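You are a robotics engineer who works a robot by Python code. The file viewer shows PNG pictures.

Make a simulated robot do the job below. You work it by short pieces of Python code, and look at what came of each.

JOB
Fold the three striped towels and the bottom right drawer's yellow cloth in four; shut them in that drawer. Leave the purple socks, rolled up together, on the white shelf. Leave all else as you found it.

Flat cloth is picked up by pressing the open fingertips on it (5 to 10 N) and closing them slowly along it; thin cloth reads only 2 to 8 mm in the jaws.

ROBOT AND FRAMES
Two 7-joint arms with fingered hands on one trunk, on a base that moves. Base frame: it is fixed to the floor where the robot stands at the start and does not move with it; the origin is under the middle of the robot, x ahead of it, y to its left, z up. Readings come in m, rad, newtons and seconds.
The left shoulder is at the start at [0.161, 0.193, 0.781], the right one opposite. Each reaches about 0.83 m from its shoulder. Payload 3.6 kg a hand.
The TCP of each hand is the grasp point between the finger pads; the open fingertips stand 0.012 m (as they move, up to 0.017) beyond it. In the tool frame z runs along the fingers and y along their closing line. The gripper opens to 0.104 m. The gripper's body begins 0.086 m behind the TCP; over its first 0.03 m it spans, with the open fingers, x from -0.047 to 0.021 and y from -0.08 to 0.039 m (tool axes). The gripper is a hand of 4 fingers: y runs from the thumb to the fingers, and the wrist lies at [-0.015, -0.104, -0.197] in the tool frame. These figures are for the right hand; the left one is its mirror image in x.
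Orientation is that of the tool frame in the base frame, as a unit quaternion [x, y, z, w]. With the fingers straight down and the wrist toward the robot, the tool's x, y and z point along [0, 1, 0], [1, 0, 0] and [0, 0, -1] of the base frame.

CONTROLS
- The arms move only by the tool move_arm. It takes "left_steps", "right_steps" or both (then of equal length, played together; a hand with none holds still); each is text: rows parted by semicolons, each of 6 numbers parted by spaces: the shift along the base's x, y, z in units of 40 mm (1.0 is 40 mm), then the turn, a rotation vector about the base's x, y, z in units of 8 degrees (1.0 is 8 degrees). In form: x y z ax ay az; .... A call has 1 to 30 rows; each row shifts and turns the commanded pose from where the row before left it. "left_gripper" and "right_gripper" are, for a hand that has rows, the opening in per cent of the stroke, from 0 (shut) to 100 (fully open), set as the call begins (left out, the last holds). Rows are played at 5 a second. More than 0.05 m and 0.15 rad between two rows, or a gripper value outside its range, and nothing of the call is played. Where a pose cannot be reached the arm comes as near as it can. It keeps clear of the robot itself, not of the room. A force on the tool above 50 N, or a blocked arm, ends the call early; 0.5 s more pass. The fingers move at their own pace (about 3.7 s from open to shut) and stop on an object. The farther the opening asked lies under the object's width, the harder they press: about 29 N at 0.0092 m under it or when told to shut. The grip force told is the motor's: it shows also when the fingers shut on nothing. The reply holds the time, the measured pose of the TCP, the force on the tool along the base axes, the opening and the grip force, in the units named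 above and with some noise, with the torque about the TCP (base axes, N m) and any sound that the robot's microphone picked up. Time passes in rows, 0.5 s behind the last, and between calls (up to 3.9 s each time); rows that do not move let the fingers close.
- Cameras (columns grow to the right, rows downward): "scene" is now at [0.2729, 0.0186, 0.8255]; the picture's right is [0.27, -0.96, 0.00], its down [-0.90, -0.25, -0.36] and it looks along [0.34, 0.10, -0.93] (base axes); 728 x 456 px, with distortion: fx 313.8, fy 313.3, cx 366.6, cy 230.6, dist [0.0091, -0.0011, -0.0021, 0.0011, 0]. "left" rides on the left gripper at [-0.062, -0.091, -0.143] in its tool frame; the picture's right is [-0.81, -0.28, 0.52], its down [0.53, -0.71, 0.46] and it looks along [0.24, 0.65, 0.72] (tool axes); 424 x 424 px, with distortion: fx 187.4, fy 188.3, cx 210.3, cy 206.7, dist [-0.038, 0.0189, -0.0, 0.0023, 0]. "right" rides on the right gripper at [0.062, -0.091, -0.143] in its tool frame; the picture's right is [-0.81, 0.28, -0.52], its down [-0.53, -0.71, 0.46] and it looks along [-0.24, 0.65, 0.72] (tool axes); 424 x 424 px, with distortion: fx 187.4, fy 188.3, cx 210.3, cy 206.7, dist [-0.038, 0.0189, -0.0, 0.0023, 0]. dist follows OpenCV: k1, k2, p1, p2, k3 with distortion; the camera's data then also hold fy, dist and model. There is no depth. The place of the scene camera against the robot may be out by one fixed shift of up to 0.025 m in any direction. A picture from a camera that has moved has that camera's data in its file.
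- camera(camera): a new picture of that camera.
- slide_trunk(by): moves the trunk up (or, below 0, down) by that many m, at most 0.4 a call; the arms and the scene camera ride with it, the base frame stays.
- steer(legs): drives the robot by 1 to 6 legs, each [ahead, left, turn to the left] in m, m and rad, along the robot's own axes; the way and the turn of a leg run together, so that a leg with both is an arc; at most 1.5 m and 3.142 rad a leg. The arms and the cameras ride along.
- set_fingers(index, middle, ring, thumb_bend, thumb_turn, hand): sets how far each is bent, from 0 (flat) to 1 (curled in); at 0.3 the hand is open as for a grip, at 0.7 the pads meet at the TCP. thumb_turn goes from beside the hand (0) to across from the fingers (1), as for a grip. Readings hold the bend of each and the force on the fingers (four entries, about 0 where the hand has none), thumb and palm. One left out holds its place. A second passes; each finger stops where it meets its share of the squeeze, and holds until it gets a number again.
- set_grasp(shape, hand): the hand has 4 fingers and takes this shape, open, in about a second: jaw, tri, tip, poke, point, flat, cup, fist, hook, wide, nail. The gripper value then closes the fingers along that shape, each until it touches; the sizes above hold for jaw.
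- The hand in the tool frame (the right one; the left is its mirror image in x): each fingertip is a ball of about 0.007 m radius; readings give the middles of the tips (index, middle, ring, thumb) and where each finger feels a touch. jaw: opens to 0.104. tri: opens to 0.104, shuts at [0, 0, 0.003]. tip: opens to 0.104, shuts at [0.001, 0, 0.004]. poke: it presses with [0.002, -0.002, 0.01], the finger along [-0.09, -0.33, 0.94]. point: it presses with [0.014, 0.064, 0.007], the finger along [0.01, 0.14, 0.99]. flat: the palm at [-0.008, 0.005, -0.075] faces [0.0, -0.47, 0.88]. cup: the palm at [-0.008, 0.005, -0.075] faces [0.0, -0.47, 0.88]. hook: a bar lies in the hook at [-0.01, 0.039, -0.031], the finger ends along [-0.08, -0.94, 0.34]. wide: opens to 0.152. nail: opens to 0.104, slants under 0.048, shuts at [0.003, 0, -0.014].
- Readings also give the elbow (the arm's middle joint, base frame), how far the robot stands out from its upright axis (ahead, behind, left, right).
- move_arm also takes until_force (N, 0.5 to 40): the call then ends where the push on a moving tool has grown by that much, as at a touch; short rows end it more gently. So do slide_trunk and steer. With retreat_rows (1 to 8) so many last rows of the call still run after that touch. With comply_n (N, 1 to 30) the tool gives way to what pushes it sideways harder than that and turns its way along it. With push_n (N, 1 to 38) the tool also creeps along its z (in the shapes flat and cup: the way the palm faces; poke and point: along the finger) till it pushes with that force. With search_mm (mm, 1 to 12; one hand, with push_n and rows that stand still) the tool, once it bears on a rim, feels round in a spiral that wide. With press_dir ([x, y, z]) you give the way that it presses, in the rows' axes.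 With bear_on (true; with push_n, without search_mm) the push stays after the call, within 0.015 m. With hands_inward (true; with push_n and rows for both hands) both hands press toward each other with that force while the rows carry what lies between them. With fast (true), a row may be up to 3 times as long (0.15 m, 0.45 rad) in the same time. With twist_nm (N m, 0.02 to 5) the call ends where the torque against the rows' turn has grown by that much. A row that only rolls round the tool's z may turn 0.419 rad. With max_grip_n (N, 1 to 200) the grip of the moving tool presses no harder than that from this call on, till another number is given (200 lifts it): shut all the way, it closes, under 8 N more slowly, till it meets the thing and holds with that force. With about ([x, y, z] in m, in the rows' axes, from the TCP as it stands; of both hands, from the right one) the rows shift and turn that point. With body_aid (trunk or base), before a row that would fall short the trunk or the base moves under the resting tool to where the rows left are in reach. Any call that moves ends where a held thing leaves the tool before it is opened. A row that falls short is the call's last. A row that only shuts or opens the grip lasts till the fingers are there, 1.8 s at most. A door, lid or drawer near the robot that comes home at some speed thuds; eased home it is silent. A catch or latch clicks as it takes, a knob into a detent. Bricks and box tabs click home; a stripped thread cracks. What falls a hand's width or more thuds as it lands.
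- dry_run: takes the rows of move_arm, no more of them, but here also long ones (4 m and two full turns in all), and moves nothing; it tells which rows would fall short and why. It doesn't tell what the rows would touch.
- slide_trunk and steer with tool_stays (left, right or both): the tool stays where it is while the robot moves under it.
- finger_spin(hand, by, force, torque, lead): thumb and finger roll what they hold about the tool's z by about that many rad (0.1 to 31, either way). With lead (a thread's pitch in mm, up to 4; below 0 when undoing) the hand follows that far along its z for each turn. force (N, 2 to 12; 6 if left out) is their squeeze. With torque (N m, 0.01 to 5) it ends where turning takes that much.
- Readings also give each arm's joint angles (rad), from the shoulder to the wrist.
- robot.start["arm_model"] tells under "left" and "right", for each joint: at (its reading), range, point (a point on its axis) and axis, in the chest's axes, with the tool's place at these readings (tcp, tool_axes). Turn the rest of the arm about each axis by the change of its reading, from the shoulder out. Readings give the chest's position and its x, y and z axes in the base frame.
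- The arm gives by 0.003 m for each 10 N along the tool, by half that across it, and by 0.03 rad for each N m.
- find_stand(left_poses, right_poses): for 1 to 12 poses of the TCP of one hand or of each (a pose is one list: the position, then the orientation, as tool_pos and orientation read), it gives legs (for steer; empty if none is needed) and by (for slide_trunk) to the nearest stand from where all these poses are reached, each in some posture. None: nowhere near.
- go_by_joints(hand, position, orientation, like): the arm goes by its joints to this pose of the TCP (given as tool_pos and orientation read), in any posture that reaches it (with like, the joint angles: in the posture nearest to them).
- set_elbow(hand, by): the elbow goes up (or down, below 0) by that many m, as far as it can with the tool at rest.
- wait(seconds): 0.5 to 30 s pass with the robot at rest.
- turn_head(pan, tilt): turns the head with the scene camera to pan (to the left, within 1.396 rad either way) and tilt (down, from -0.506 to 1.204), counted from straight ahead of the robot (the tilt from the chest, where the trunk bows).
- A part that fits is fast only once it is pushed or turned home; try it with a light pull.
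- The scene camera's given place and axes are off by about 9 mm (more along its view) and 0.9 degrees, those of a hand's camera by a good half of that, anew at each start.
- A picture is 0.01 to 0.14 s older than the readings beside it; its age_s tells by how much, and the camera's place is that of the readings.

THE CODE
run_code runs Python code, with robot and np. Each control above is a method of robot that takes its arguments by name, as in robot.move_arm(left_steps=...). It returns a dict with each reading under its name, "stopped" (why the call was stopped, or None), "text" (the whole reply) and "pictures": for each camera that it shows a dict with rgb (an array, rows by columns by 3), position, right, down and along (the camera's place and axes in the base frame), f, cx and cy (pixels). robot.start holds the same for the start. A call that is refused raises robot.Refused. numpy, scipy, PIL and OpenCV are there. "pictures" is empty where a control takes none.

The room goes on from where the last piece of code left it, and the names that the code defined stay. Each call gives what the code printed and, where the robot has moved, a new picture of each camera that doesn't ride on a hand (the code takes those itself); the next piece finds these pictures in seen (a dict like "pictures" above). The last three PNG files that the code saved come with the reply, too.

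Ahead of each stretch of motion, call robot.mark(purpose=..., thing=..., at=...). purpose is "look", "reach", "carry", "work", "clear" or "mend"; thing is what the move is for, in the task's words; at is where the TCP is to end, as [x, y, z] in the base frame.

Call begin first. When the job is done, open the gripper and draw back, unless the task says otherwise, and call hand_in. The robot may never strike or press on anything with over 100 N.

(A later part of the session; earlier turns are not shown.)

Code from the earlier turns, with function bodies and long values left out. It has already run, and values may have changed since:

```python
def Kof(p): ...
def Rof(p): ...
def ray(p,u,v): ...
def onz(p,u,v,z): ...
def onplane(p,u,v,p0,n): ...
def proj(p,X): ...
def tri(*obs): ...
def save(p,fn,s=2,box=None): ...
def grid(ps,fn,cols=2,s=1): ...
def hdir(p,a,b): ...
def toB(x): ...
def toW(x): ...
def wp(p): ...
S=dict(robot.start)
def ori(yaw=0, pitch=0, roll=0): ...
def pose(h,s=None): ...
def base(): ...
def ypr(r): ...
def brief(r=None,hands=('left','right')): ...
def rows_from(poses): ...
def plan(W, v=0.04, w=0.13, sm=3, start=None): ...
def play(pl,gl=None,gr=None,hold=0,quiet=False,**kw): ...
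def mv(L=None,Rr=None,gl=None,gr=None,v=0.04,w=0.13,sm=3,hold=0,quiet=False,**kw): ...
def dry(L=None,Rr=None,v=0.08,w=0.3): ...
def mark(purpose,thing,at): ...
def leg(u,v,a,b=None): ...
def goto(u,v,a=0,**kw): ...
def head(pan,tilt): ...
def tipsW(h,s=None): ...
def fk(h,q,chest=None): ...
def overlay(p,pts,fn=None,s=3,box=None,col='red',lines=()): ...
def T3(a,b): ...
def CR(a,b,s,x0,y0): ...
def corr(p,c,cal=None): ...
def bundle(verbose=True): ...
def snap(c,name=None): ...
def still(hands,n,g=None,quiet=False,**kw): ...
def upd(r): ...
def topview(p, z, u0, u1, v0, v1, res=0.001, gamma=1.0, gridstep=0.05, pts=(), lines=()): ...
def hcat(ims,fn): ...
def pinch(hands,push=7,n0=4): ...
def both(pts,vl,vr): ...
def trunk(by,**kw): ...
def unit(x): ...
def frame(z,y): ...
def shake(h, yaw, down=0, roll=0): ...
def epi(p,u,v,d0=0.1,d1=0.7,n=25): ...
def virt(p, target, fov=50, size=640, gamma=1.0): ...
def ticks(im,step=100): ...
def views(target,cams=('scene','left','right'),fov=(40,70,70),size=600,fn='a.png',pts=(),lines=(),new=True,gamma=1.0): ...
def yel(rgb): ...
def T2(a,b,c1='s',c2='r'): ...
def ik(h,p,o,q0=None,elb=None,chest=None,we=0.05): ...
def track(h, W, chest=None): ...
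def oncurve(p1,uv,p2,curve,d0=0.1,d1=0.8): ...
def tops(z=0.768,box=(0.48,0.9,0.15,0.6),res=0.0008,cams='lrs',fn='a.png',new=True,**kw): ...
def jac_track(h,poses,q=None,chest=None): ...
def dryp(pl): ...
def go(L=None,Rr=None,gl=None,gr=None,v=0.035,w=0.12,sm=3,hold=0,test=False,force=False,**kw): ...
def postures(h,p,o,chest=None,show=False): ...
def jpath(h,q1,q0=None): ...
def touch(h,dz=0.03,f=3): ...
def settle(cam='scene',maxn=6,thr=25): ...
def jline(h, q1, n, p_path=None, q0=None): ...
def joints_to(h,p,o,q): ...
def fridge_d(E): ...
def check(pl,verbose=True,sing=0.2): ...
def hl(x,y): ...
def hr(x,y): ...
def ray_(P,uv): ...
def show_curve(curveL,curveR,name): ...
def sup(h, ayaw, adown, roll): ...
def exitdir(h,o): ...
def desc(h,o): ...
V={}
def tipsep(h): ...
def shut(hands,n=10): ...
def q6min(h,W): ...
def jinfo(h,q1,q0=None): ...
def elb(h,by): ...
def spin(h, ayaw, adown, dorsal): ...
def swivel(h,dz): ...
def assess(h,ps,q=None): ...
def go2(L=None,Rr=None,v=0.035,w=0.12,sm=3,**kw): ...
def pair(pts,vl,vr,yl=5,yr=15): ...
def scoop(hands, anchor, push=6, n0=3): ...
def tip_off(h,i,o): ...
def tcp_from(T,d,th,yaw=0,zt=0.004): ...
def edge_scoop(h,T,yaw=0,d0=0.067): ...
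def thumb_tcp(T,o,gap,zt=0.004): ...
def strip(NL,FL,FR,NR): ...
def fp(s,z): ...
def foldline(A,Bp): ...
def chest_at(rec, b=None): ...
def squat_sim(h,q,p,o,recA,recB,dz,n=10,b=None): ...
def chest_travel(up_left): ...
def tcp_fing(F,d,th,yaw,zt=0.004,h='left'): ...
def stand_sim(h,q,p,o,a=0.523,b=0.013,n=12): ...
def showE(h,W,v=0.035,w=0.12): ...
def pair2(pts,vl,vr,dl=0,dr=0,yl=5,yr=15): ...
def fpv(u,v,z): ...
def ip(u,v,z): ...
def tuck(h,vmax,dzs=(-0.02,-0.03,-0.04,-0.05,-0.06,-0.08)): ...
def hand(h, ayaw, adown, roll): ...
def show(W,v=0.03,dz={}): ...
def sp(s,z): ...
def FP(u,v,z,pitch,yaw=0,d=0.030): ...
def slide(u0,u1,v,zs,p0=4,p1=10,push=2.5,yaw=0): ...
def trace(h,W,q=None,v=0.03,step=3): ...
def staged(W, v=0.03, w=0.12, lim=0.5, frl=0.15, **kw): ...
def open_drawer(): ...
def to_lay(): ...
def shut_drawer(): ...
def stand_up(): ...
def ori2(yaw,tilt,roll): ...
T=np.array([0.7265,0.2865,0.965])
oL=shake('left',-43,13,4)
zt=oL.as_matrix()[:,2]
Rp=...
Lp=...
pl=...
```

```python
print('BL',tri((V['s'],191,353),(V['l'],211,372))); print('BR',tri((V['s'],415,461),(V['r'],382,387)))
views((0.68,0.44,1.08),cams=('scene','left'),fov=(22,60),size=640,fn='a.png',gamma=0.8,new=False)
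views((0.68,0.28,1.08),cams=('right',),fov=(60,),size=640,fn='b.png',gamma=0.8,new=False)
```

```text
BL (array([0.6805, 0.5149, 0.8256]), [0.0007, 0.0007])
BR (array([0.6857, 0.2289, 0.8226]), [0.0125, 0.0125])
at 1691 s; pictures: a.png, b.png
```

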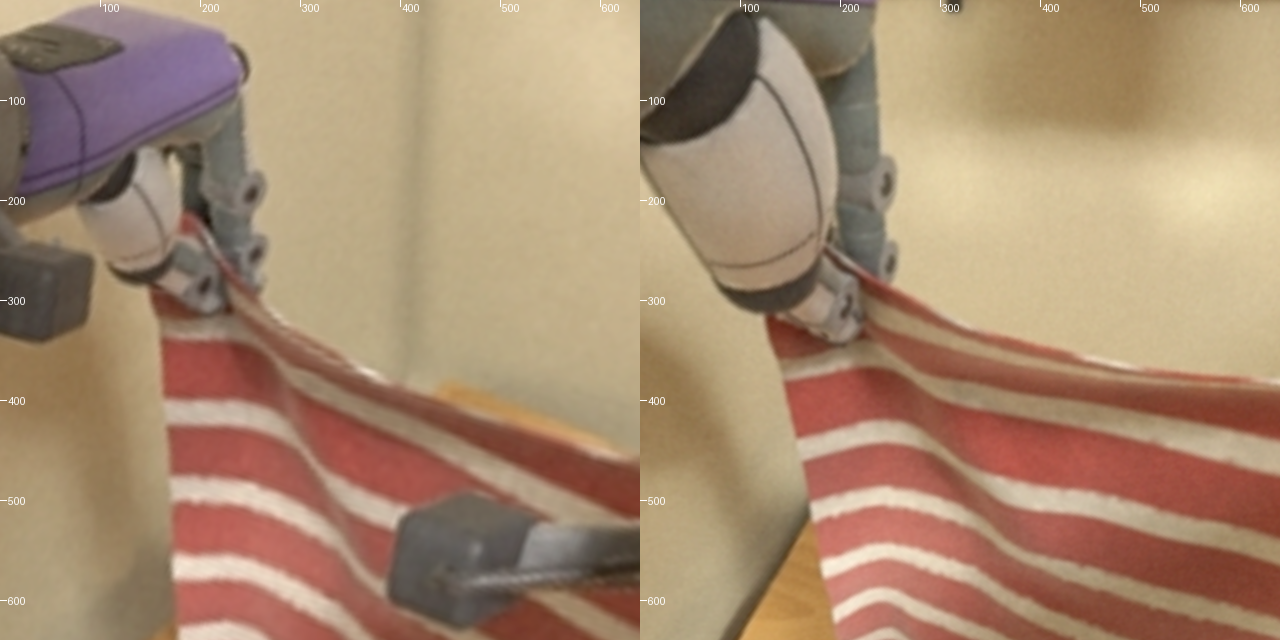

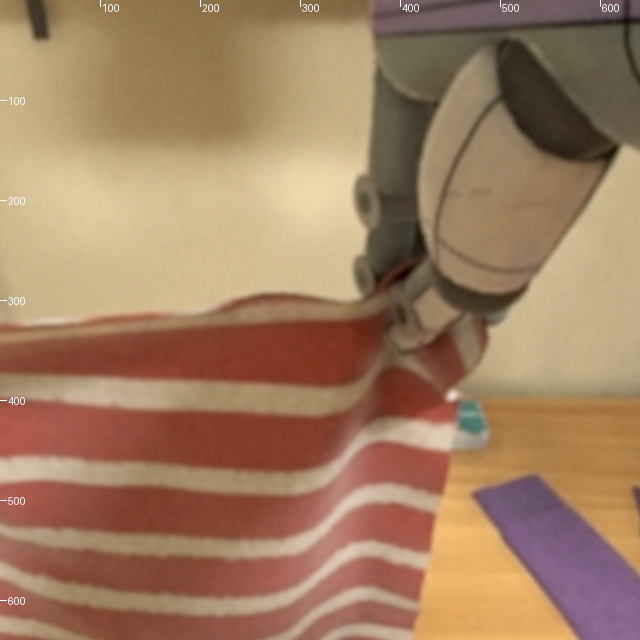

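```python
vl,vr=0.476,0.249
Lw,Rw=pair([(0.652,1.047,25),(0.648,1.010,25),(0.69,0.959,22),(0.80,0.882,16),(0.828,0.909,16)],vl,vr)
mark('work','red striped towel: first fold',Lw[-1][0])
go2(L=Lw,Rr=Rw,v=[0.012,0.015,0.015,0.015,0.01],hold=2)
print('leant' in S['text'],tipsep('left'),tipsep('right'))
tops(0.762,box=(0.58,0.90,0.16,0.60),res=0.0007,cams='s')
```

```text
l q [ 0.74  0.32 -0.06  1.15  0.29 -0.78  0.01] |q6|>0.75 m j4 0.28 elb [0.38 0.45 1.06] vmax 0.50 zmin 1.01 
  r q [ 1.07 -0.11 -0.93  0.79  0.06 -0.69  0.72] |q6|>0.69 m j2 0.29 elb [0.45 0.02 1.12] fr 0.18 
t 1697.0 stopped None base [ 0.1866  0.1574 -0.004 ] chest [0.1853 0.1579 1.3025] trunk [-0.52, 0.016]
  left [0.8281 0.4761 0.9093] ypr [ 4.9 16.3 -0.1] F [ 0.7  0.  -0.2] gap 0.0 grip 29.3 ff [0.1, 0.0, 0.1, 0.0, 0.0, 0.0] elb [0.38 0.44 1.06]
  right [0.8271 0.2485 0.9095] ypr [14.6 16.3  0.1] F [-1.  -1.9  0.5] gap 0.0 grip 29.1 ff [0.0, 0.0, 0.0, 0.0, 0.1, 0.1] elb [0.46 0.01 1.13]
False [0.0076 0.0045 0.0035] [0.007  0.0047 0.0018]
at 1697 s; pictures: scene, a.png
```

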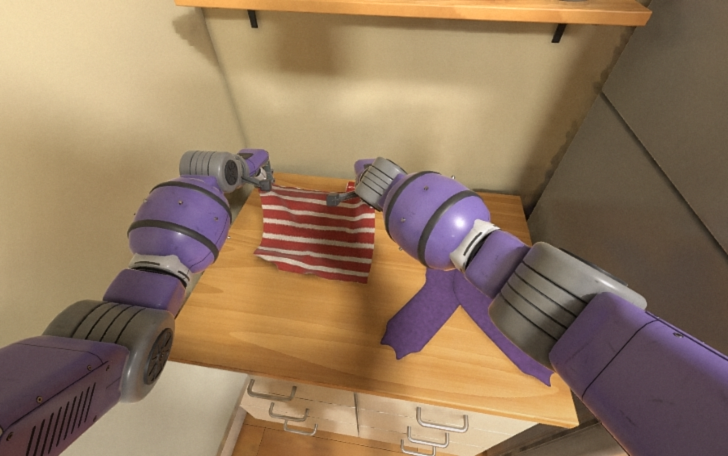

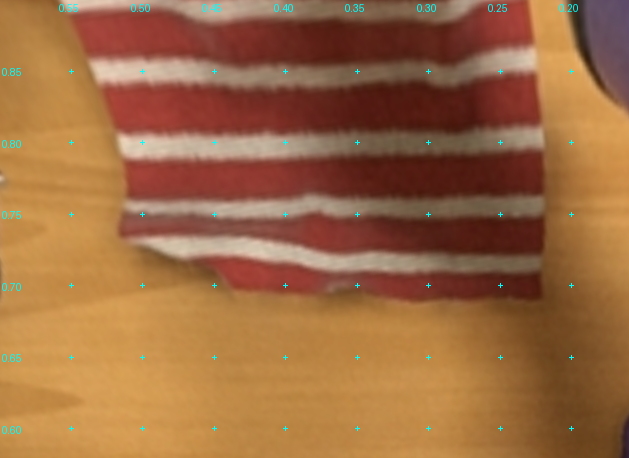

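```python
views((0.72,0.47,0.765),cams=('scene','left'),fov=(14,40),size=700,gamma=0.7,fn='b.png')
tops(0.762,box=(0.62,0.86,0.19,0.56),res=0.0006,cams='slr',new=True)
```

```text
at 1697 s; pictures: b.png, a.png
```

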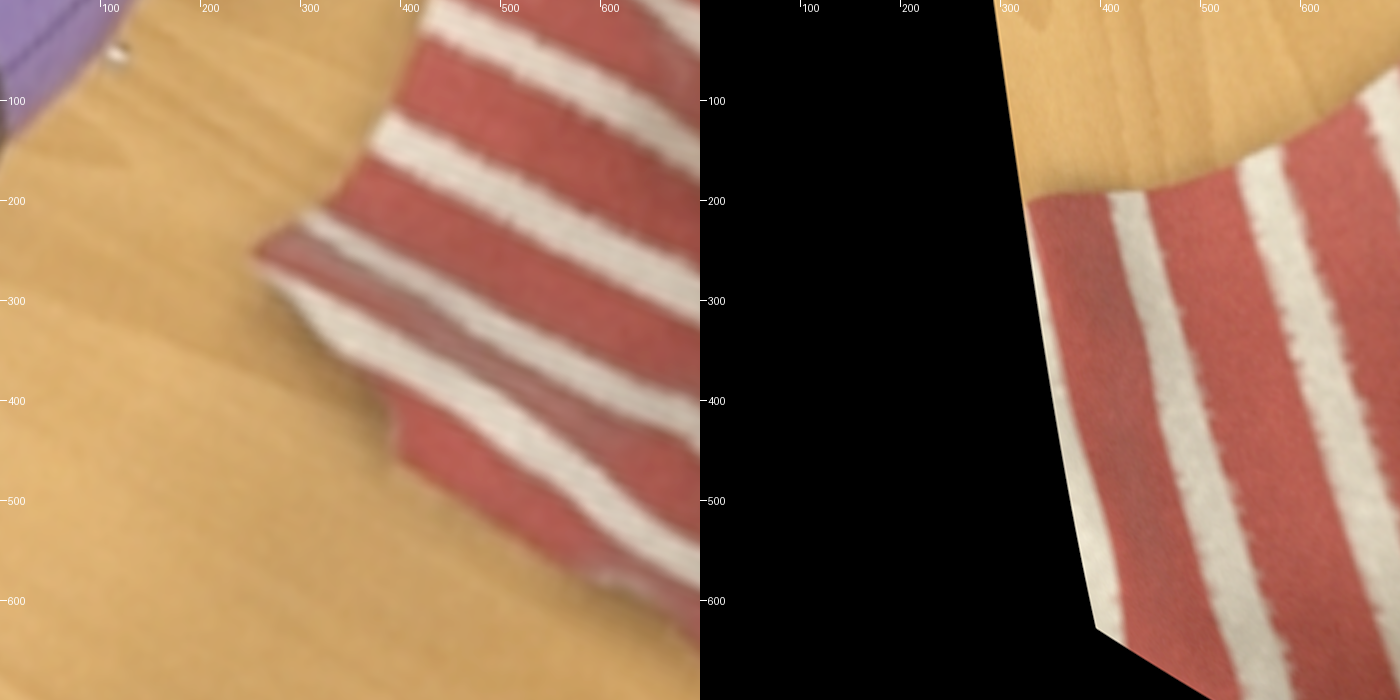

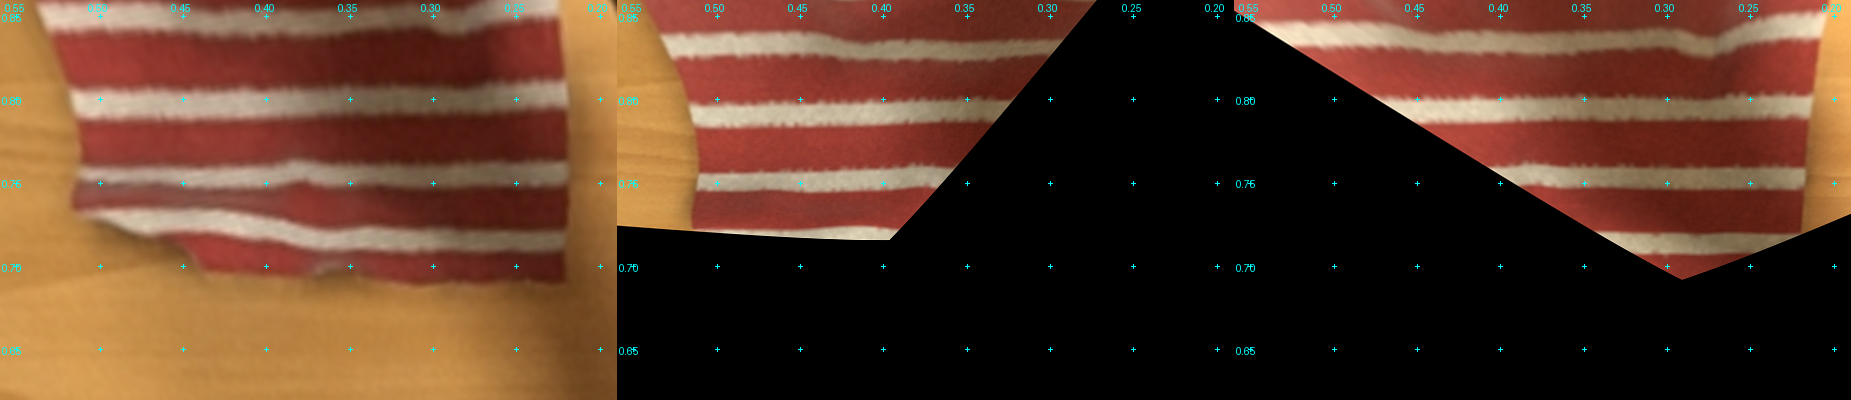

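```python
Lw,Rw=pair([(0.77,0.965,19),(0.70,1.025,23),(0.648,1.045,25)],vl,vr)
mark('mend','red striped towel: lift it to free the tucked corner',Lw[-1][0])
go2(L=Lw,Rr=Rw,v=0.016,hold=3)
print('leant' in S['text'],tipsep('left'),tipsep('right'))
views((0.66,0.37,0.83),cams=('scene','left','right'),fov=(30,70,70),size=640,gamma=0.8,fn='b.png')
```

```text
l q [ 0.18  0.43  0.24  2.24  0.36 -1.18  0.17] |q6|>0.79 m j4 0.28 elb [0.23 0.49 1.02] vmax 0.49 zmin 1.02 
  r q [ 0.97  0.23 -1.19  2.   -0.1  -1.46  1.05] |q6|>0.72 m j2 0.36 elb [ 0.43 -0.08  1.09] fr 0.15 
t 1701.2 stopped None base [ 0.1866  0.1574 -0.004 ] chest [0.1856 0.1578 1.3022] trunk [-0.52, 0.016]
  left [0.6475 0.4762 1.0445] ypr [ 5.1 24.7  0.3] F [ 1.5 -0.2 -0.1] gap 0.0 grip 29.3 ff [0.0, 0.0, 0.0, 0.1, 0.0, 0.0] elb [0.23 0.49 1.02]
  right [0.6478 0.2491 1.0449] ypr [15.2 24.7 -0.3] F [-1.6 -1.2  1. ] gap 0.0 grip 29.0 ff [0.0, 0.1, 0.0, 0.0, 0.0, 0.0] elb [ 0.43 -0.08  1.09]
False [0.0062 0.0045 0.0035] [0.007  0.0047 0.0018]
at 1702 s; pictures: scene, b.png
```

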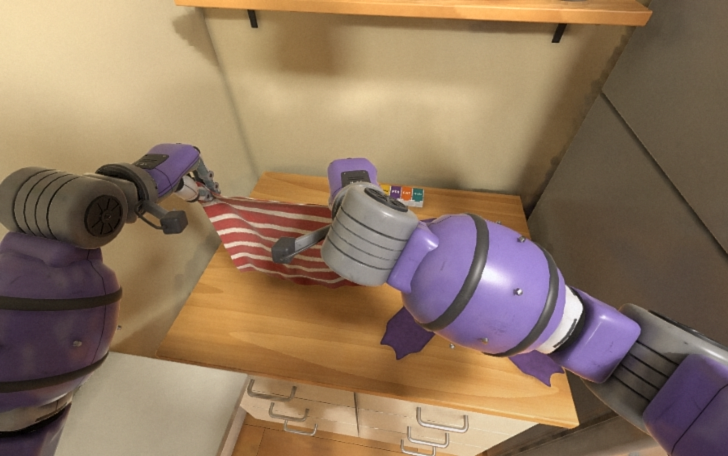

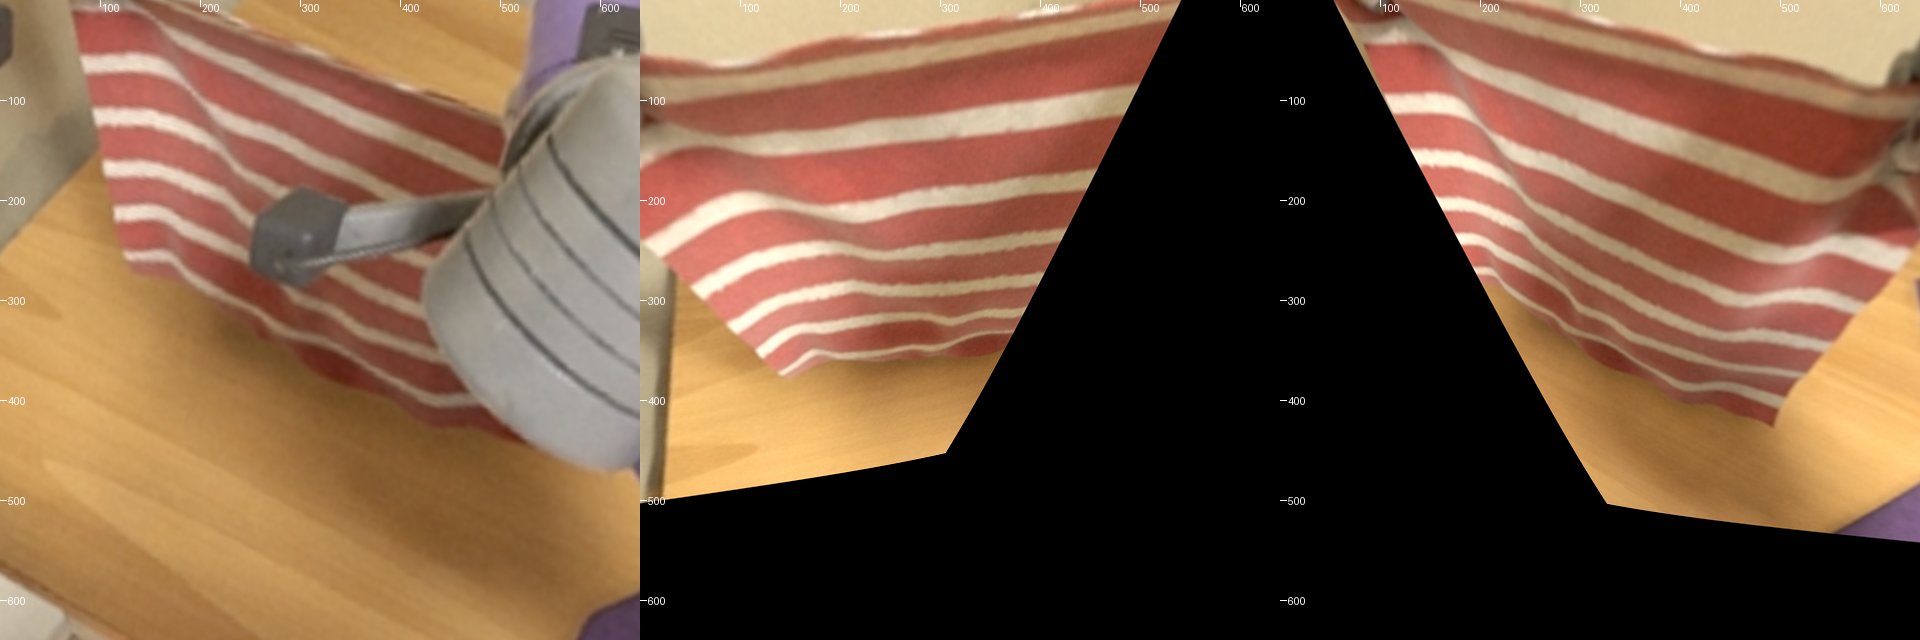

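```python
Lw,Rw=pair([(0.668,1.028,25),(0.70,1.008,24),(0.742,0.958,21),(0.795,0.885,17),(0.822,0.906,16)],vl,vr)
mark('work','red striped towel: first fold',Lw[-1][0])
go2(L=Lw,Rr=Rw,v=[0.010,0.012,0.015,0.015,0.01],hold=2)
print('leant' in S['text'],tipsep('left'),tipsep('right'))
tops(0.762,box=(0.58,0.90,0.16,0.60),res=0.0007,cams='s')
```

```text
l q [ 0.71  0.32 -0.05  1.18  0.29 -0.78  0.01] |q6|>0.76 m j4 0.29 elb [0.38 0.45 1.06] vmax 0.49 zmin 1.02 
  r q [ 1.16 -0.04 -1.21  0.83  0.17 -0.7   0.94] |q6|>0.70 m j2 0.36 elb [0.47 0.01 1.13] fr 0.15 
t 1707.0 stopped None base [ 0.1866  0.1574 -0.004 ] chest [0.1855 0.1578 1.3023] trunk [-0.52, 0.016]
  left [0.8217 0.4757 0.9065] ypr [ 4.6 16.  -0.4] F [ 0.9  0.1 -0.2] gap 0.0 grip 29.2 ff [0.0, 0.0, 0.1, 0.0, 0.1, 0.0] elb [0.38 0.45 1.06]
  right [0.8225 0.2499 0.9062] ypr [14.8 16.4  0.4] F [-1.1 -1.4  0.4] gap 0.0 grip 29.0 ff [0.1, 0.0, 0.0, 0.0, 0.0, 0.0] elb [0.47 0.   1.14]
False [0.0077 0.0045 0.0035] [0.007  0.0047 0.0018]
at 1707 s; pictures: scene, a.png
```

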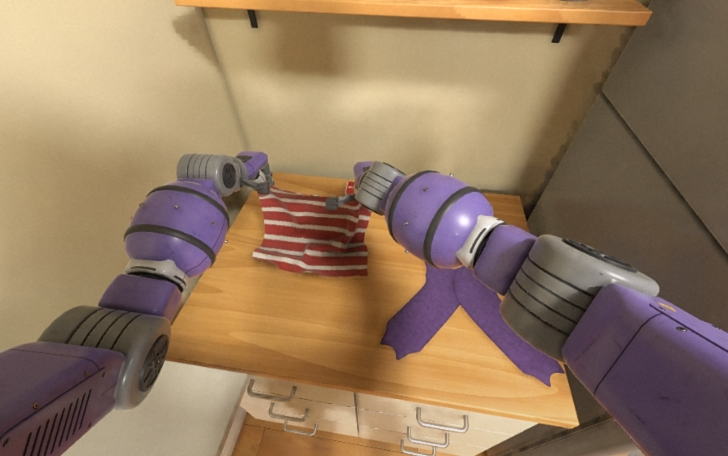

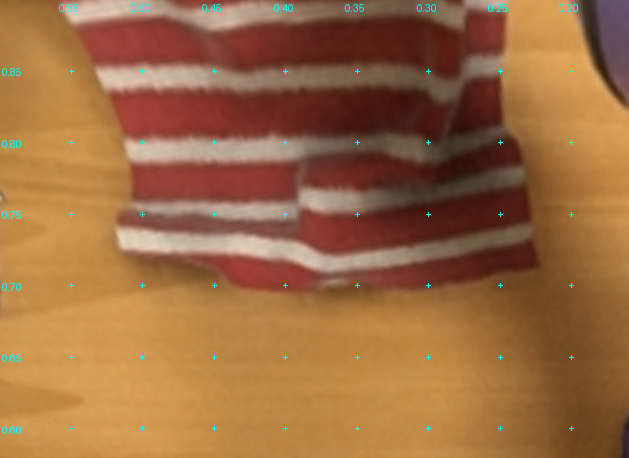

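```python
views((0.74,0.37,0.775),cams=('scene',),fov=(26,),size=900,gamma=0.7,fn='b.png')
views((0.77,0.37,0.79),cams=('left','right'),fov=(90,90),size=800,gamma=0.7,fn='c.png')
```

```text
at 1707 s; pictures: b.png, c.png
```

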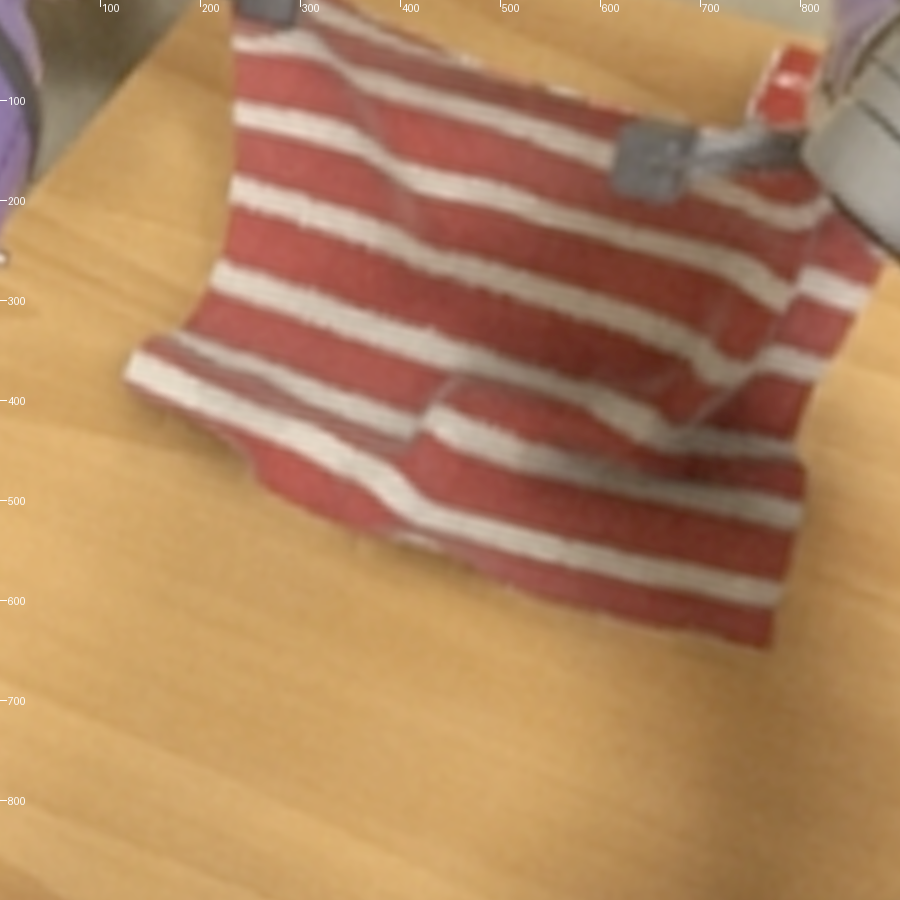

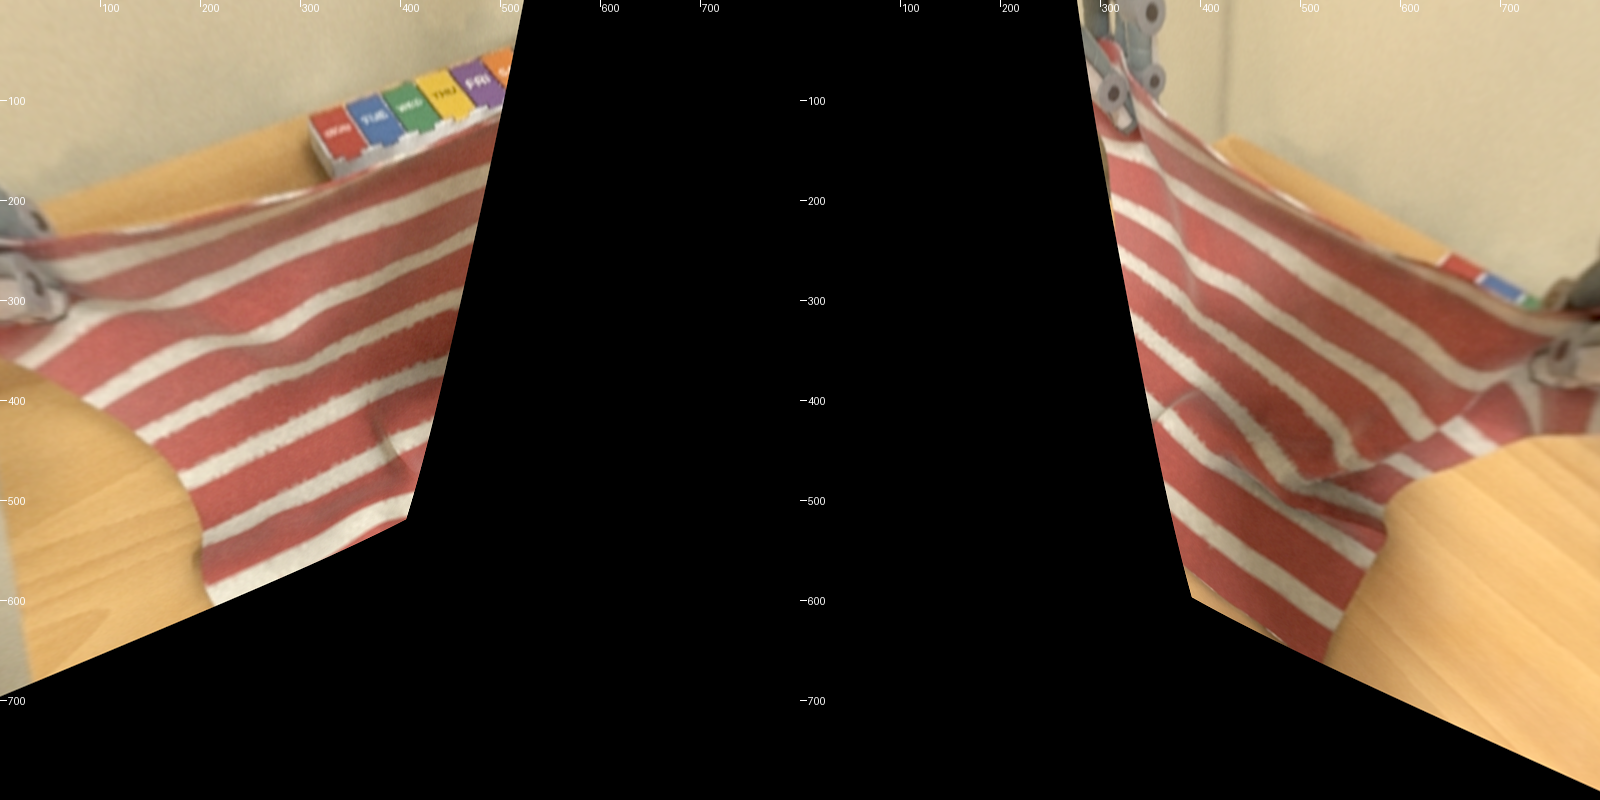

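```python
Lw,Rw=pair([(0.842,0.922,17),(0.858,0.93,18)],vl+0.001,vr-0.001)
go2(L=Lw,Rr=Rw,v=0.008,hold=2,test=True)
go2(L=Lw,Rr=Rw,v=0.008,hold=2)
print('leant' in S['text'],tipsep('left'),tipsep('right'))
tops(0.762,box=(0.58,0.90,0.16,0.60),res=0.0007,cams='s')
views((0.79,0.37,0.79),cams=('left','right'),fov=(90,90),size=700,gamma=0.7,fn='c.png')
```

```text
l q [ 0.84  0.3  -0.07  1.03  0.3  -0.73 -0.01] |q6|>0.73 m j2 0.70 elb [0.41 0.44 1.08] vmax 0.45 zmin 1.06 
  r q [ 1.27 -0.12 -1.29  0.6   0.3  -0.57  0.91] |q6|>0.57 m j2 0.28 elb [0.48 0.03 1.16] fr 0.23 
test True True
  l q [ 0.84  0.3  -0.07  1.03  0.3  -0.73 -0.01] |q6|>0.73 m j2 0.70 elb [0.41 0.44 1.08] vmax 0.45 zmin 1.06 
  r q [ 1.27 -0.12 -1.29  0.6   0.3  -0.57  0.91] |q6|>0.57 m j2 0.28 elb [0.48 0.03 1.16] fr 0.23 
t 1709.2 stopped None base [ 0.1866  0.1574 -0.004 ] chest [0.1854 0.1578 1.3024] trunk [-0.52, 0.016]
  left [0.8587 0.477  0.9297] ypr [ 5.1 17.9  0. ] F [ 1.3 -0.4 -0.4] gap 0.0 grip 28.9 ff [0.0, 0.1, 0.0, 0.0, 0.0, 0.0] elb [0.41 0.44 1.08]
  right [0.8578 0.2479 0.9301] ypr [15.3 17.8 -0.4] F [-1.6 -1.   0.8] gap 0.0 grip 28.8 ff [0.1, 0.0, 0.0, 0.0, 0.1, 0.0] elb [0.48 0.03 1.17]
False [0.0077 0.0045 0.0035] [0.007  0.0047 0.0018]
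at 1710 s; pictures: scene, a.png, c.png
```

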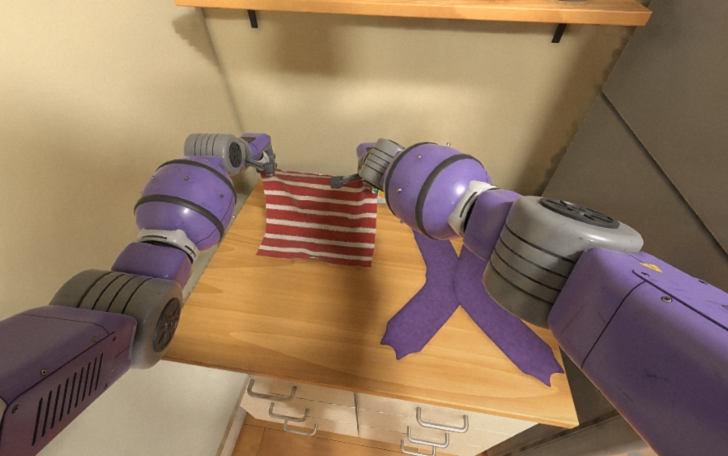

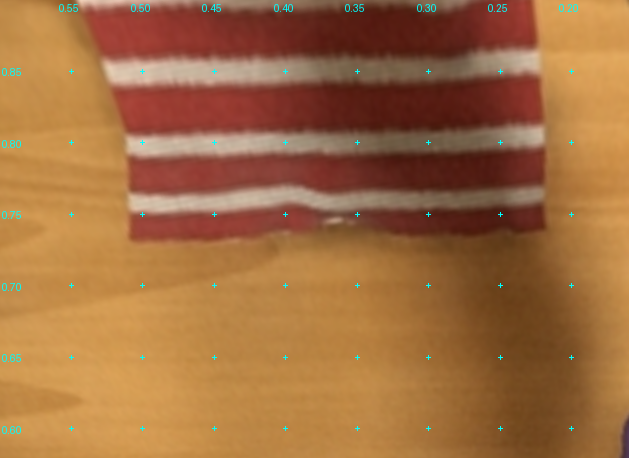

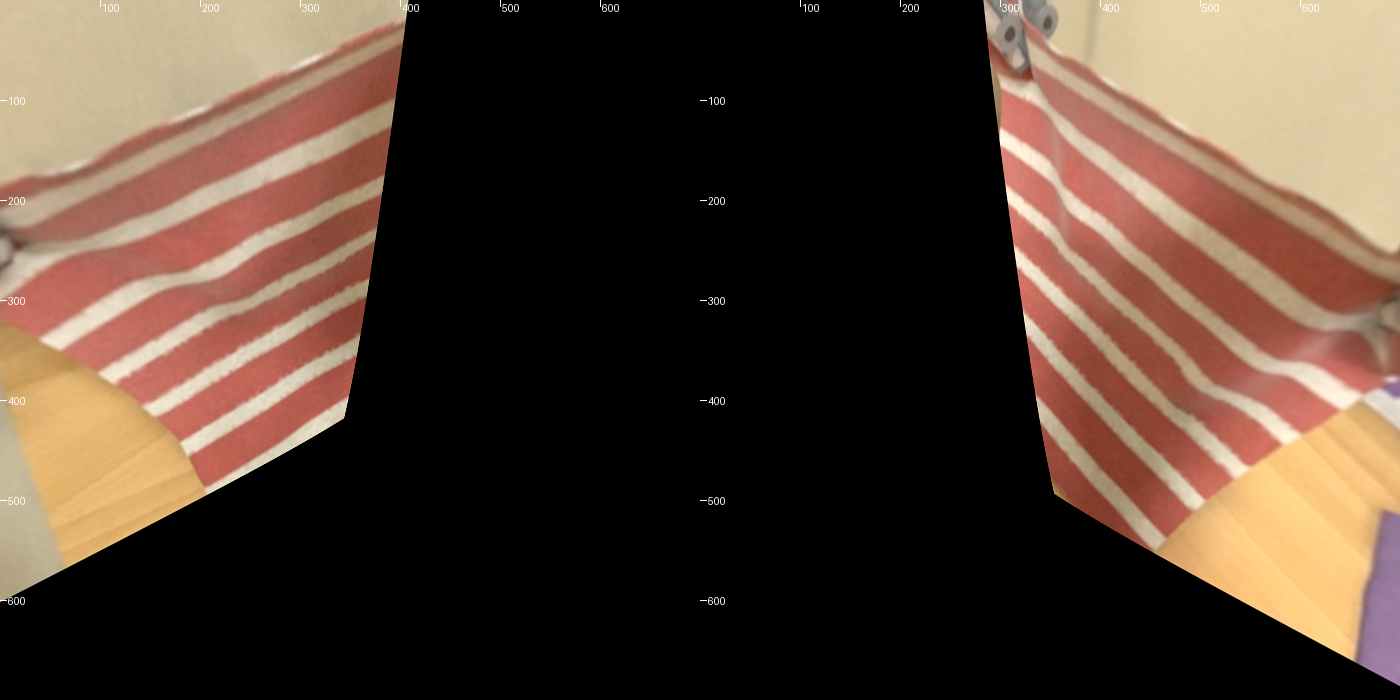

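```python
vl,vr=0.4765,0.2495; eL,eR=0.732,0.738
Lp,Rp=pair2([(0.138,0.903,21),(0.124,0.873,22),(0.082,0.834,22),(0.045,0.79,22)],vl,vr,eL,eR,yl=4,yr=10)
ok=go2(L=Lp,Rr=Rp,v=0.016,hold=1,test=True)
if ok:
    go2(L=Lp,Rr=Rp,v=0.016,hold=1)
    print('leant' in S['text'])
    tops(0.765,(0.64,0.94,0.16,0.56),cams='slr',res=0.00065,fn='b.png')
```

```text
l q [ 0.54  0.3  -0.08  0.98  0.42 -0.31 -0.11] |q6|>0.31 m j2 0.69 elb [0.33 0.44 1.03] vmax 0.44 zmin 1.03 
  r q [ 1.06 -0.23 -1.68  0.37 -0.31 -0.49  1.84] |q6|>0.38 m j2 0.09 elb [0.43 0.07 1.1 ] fr 0.27 ['REACH']
DRY: right hand would fall short: row 3, 4 (row 3: the arm is stretched; short by 0.01 m and 0.017 rad; another posture of the arm reaches the last pose; with body_aid the robot looks for a place from which the rows are in reach)
test True False
at 1710 s; pictures: scene
```

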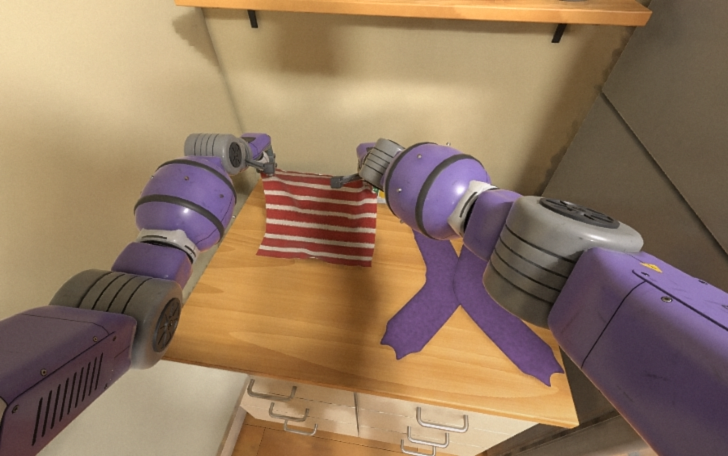

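```python
print(S['trunk travel left (down, up)'])
for dz in (0.06,0.13):
  for h,path in (('left',Lp),('right',Rp)):
    p,o=pose(h)
    for sw in ((0,) if h=='left' else (0,-0.04)):
        q0=np.array(S[h+'_joint angles']) if sw==0 else swivel(h,sw)[0]
        q=stand_sim(h,q0,p,o,a=0.016,b=0.016+dz)
        # rest of the fold in the lowered frame
        ps=plan({h:path},0.016,0.12,3)[h]
        T=jac_track(h,[(np.array(x)+[0,0,0.016-(0.016+dz)]*0 if False else np.array(x)+np.array([0,0,-dz]),y) for x,y in ps[1:]],q,chest_travel(0.016+dz))
        print('   ',dz,sw,'err',round(max(t[1] for t in T),4),'q6',round(min(abs(t[0][5]) for t in T),2),np.round(T[-1][0],2))
```

```text
[-0.52, 0.016]
left end q [ 0.88  0.34 -0.03  1.26  0.29 -0.83  0.03] err 0.000 min|q6| 0.72 elbows [[0.41, 0.44, 1.07], [0.41, 0.44, 1.05], [0.41, 0.44, 1.04], [0.41, 0.45, 1.02], [0.41, 0.45, 1.01], [0.41, 0.45, 0.99]]
    0.06 0 err 0.0002 q6 0.38 [ 0.56  0.33 -0.03  1.19  0.37 -0.38 -0.05]
right end q [ 1.44  0.01 -1.4   0.92  0.26 -0.74  1.07] err 0.000 min|q6| 0.53 elbows [[0.48, 0.03, 1.16], [0.49, 0.02, 1.14], [0.5, 0.01, 1.13], [0.5, 0.0, 1.12], [0.51, -0.01, 1.1], [0.51, -0.01, 1.09]]
    0.06 0 err 0.0003 q6 0.62 [ 1.13 -0.07 -1.46  0.79 -0.37 -0.7   1.62]
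right end q [ 1.07 -0.29 -0.4   0.92 -0.21 -0.75  0.32] err 0.000 min|q6| 0.56 elbows [[0.45, 0.07, 1.12], [0.45, 0.07, 1.1], [0.45, 0.06, 1.08], [0.45, 0.06, 1.06], [0.45, 0.06, 1.04], [0.45, 0.06, 1.02]]
    0.06 -0.04 err 0.0003 q6 0.42 [ 0.79 -0.32 -0.4   0.79 -0.89 -0.42  0.92]
left end q [ 0.95  0.35 -0.02  1.38  0.29 -0.88  0.05] err 0.000 min|q6| 0.74 elbows [[0.41, 0.44, 1.05], [0.41, 0.45, 1.02], [0.41, 0.45, 0.98], [0.41, 0.45, 0.95], [0.41, 0.45, 0.93], [0.41, 0.45, 0.91]]
    0.13 0 err 0.0003 q6 0.41 [ 0.63  0.33 -0.    1.3   0.34 -0.41 -0.02]
right end q [ 1.54  0.07 -1.37  1.09  0.21 -0.83  1.09] err 0.000 min|q6| 0.56 elbows [[0.49, 0.02, 1.14], [0.5, -0.0, 1.11], [0.52, -0.02, 1.08], [0.53, -0.03, 1.05], [0.53, -0.03, 1.03], [0.53, -0.03, 1.0]]
    0.13 0 err 0.0003 q6 0.74 [ 1.23  0.   -1.43  0.95 -0.38 -0.79  1.57]
right end q [ 1.12 -0.28 -0.41  1.09 -0.22 -0.83  0.29] err 0.000 min|q6| 0.59 elbows [[0.45, 0.06, 1.1], [0.45, 0.06, 1.05], [0.45, 0.06, 1.02], [0.45, 0.06, 0.98], [0.45, 0.06, 0.96], [0.45, 0.06, 0.93]]
    0.13 -0.04 err 0.0003 q6 0.46 [ 0.82 -0.32 -0.38  0.95 -0.82 -0.46  0.77]
at 1710 s; pictures: none, as the robot has not moved
```

```python
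elb('right',-0.035)
trunk(-0.13,tool_stays='both'); print('leant' in S['text'],tipsep('left'),tipsep('right'))
tops(0.762,box=(0.62,0.94,0.16,0.60),res=0.0007,cams='s')
ok=go2(L=Lp,Rr=Rp,v=0.016,hold=1,test=True)
```

```text
right elbow [0.462 0.048 1.139] [1.134, -0.206, -0.749, 0.6, 0.016, -0.6, 0.576] None
t 1713.8 stopped None base [ 0.1866  0.1574 -0.004 ] chest [0.2426 0.1578 1.1662] trunk [-0.39, 0.146]
  left [0.8588 0.4769 0.9307] ypr [ 5.2 18.5  0. ] F [ 1.  -0.3 -0.3] gap 0.0 grip 29.3 ff [0.0, 0.1, 0.0, 0.1, 0.1, 0.0] elb [0.45 0.47 0.94]
  right [0.8575 0.2475 0.931 ] ypr [15.1 17.8 -0.4] F [-1.1 -0.6  0.7] gap 0.0 grip 29.1 ff [0.1, 0.0, 0.0, 0.1, 0.0, 0.1] elb [0.51 0.01 0.97]
[0.71, 0.26, 0.38, 0.26] [0.8662, 0.1197, -0.4852]
False [0.0077 0.0045 0.0035] [0.007  0.0047 0.0018]
  l q [ 0.63  0.35  0.1   1.74  0.31 -0.86  0.05] |q6|>0.86 m j2 0.75 elb [0.32 0.46 0.87] vmax 0.47 zmin 0.87 
  r q [ 0.98 -0.03 -0.81  1.47 -0.35 -1.02  0.79] |q6|>1.02 m j2 0.28 elb [ 0.42 -0.    0.89] fr 0.23 
test True True
at 1714 s; pictures: scene, a.png
```

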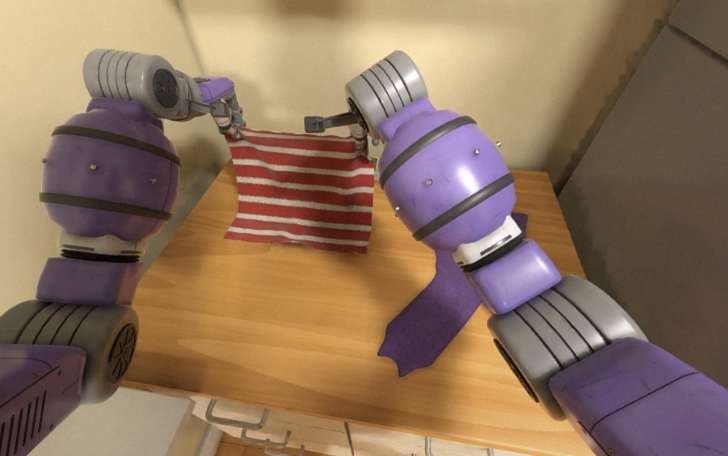

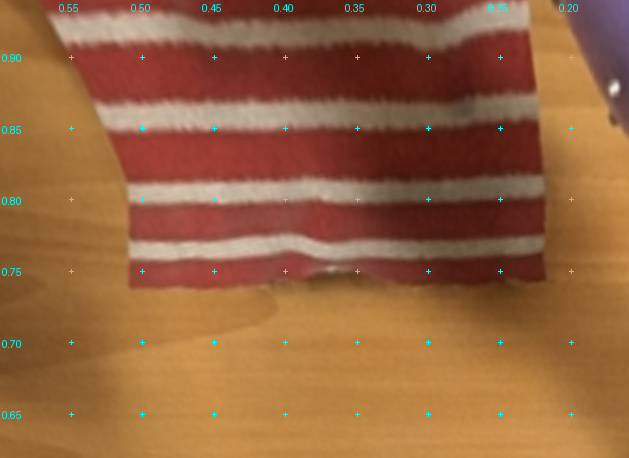

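```python
eL,eR=0.735,0.741
Lp,Rp=pair2([(0.138,0.903,21),(0.124,0.873,22),(0.082,0.834,22),(0.045,0.79,22)],vl,vr,eL,eR,yl=4,yr=10)
Lw,Rw=pair2([(-0.008,0.788,22),(-0.026,0.805,22)],vl,vr,eL,eR,yl=5,yr=10)
Lall=Lp+Lw+[((0.73,0.45,0.875),ori(-22,8,0)),((0.785,0.39,0.875),ori(-48,3,0)),((0.805,0.37,0.84),ori(-78,0,0)),((0.805,0.362,0.772),ori(-90,0,0))]
ps=plan({'left':Lall},0.02,0.12,3)['left']
for dz in (0,0.03,0.05):
    q=swivel('left',dz)[0] if dz else None
    T=jac_track('left',ps[1:],q); print(dz,'err',round(max(t[1] for t in T),4),'q6',round(min(abs(t[0][5]) for t in T),2),np.round(T[-1][0],2)); print('   ',[np.round(t[2][3],2).tolist() for t in T[::4]])
```

```text
0 err 0.0003 q6 0.87 [ 1.61  0.27 -0.51  0.33  1.23 -1.49 -1.76]
    [[0.45, 0.47, 0.93], [0.41, 0.46, 0.9], [0.34, 0.46, 0.88], [0.28, 0.46, 0.86], [0.31, 0.53, 0.9], [0.4, 0.54, 0.95], [0.47, 0.5, 0.98], [0.52, 0.46, 1.01]]
0.03 err 0.0003 q6 0.79 [ 1.63  0.3  -0.72  0.33  1.43 -1.46 -1.75]
    [[0.44, 0.52, 0.96], [0.4, 0.52, 0.94], [0.34, 0.53, 0.91], [0.27, 0.54, 0.9], [0.31, 0.6, 0.97], [0.4, 0.58, 1.0], [0.47, 0.53, 1.01], [0.52, 0.47, 1.03]]
0.05 err 0.0001 q6 0.75 [ 1.64  0.31 -0.8   0.33  1.51 -1.45 -1.75]
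    [[0.43, 0.55, 0.98], [0.4, 0.55, 0.96], [0.34, 0.55, 0.93], [0.28, 0.57, 0.93], [0.32, 0.62, 1.01], [0.4, 0.59, 1.02], [0.47, 0.54, 1.02], [0.52, 0.47, 1.03]]
at 1714 s; pictures: none, as the robot has not moved
```

```python
elb('left',0.025)
go(L=Lp,Rr=Rp,v=0.016,hold=1)
print('leant' in S['text'])
tops(0.765,(0.64,0.94,0.16,0.56),cams='slr',res=0.00065,fn='b.png')
views((0.77,0.365,0.77),cams=('scene',),fov=(36,),size=800,gamma=0.7,fn='c.png',new=False)
```

```text
left elbow [0.441 0.512 0.958] [1.136, 0.56, -0.192, 1.595, 0.408, -1.182, 0.274] None
  l q [ 0.64  0.55 -0.09  1.73  0.29 -0.79  0.33] |q6|>0.79 m j4 0.78 elb [0.32 0.51 0.9 ] vmax 0.51 zmin 0.90 
  r q [ 0.99 -0.04 -0.81  1.46 -0.34 -1.01  0.79] |q6|>1.01 m j2 0.28 elb [ 0.42 -0.    0.89] fr 0.23 
t 1718.3 stopped None base [ 0.1866  0.1574 -0.004 ] chest [0.2427 0.1578 1.1662] trunk [-0.39, 0.146]
  left [0.7798 0.4767 0.7895] ypr [ 4.2 21.8  0.2] F [ 1.3  0.4 -0.1] gap 0.0 grip 29.2 ff [0.0, 0.0, 0.1, 0.0, 0.0, 0.1] elb [0.32 0.51 0.9 ]
  right [0.7863 0.2498 0.7902] ypr [10.2 22.1  0.4] F [-1.6 -1.5  1.4] gap 0.0 grip 29.0 ff [0.0, 0.0, 0.0, 0.0, 0.0, 0.0] elb [ 0.45 -0.03  0.91]
False
at 1718 s; pictures: scene, b.png, c.png
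```

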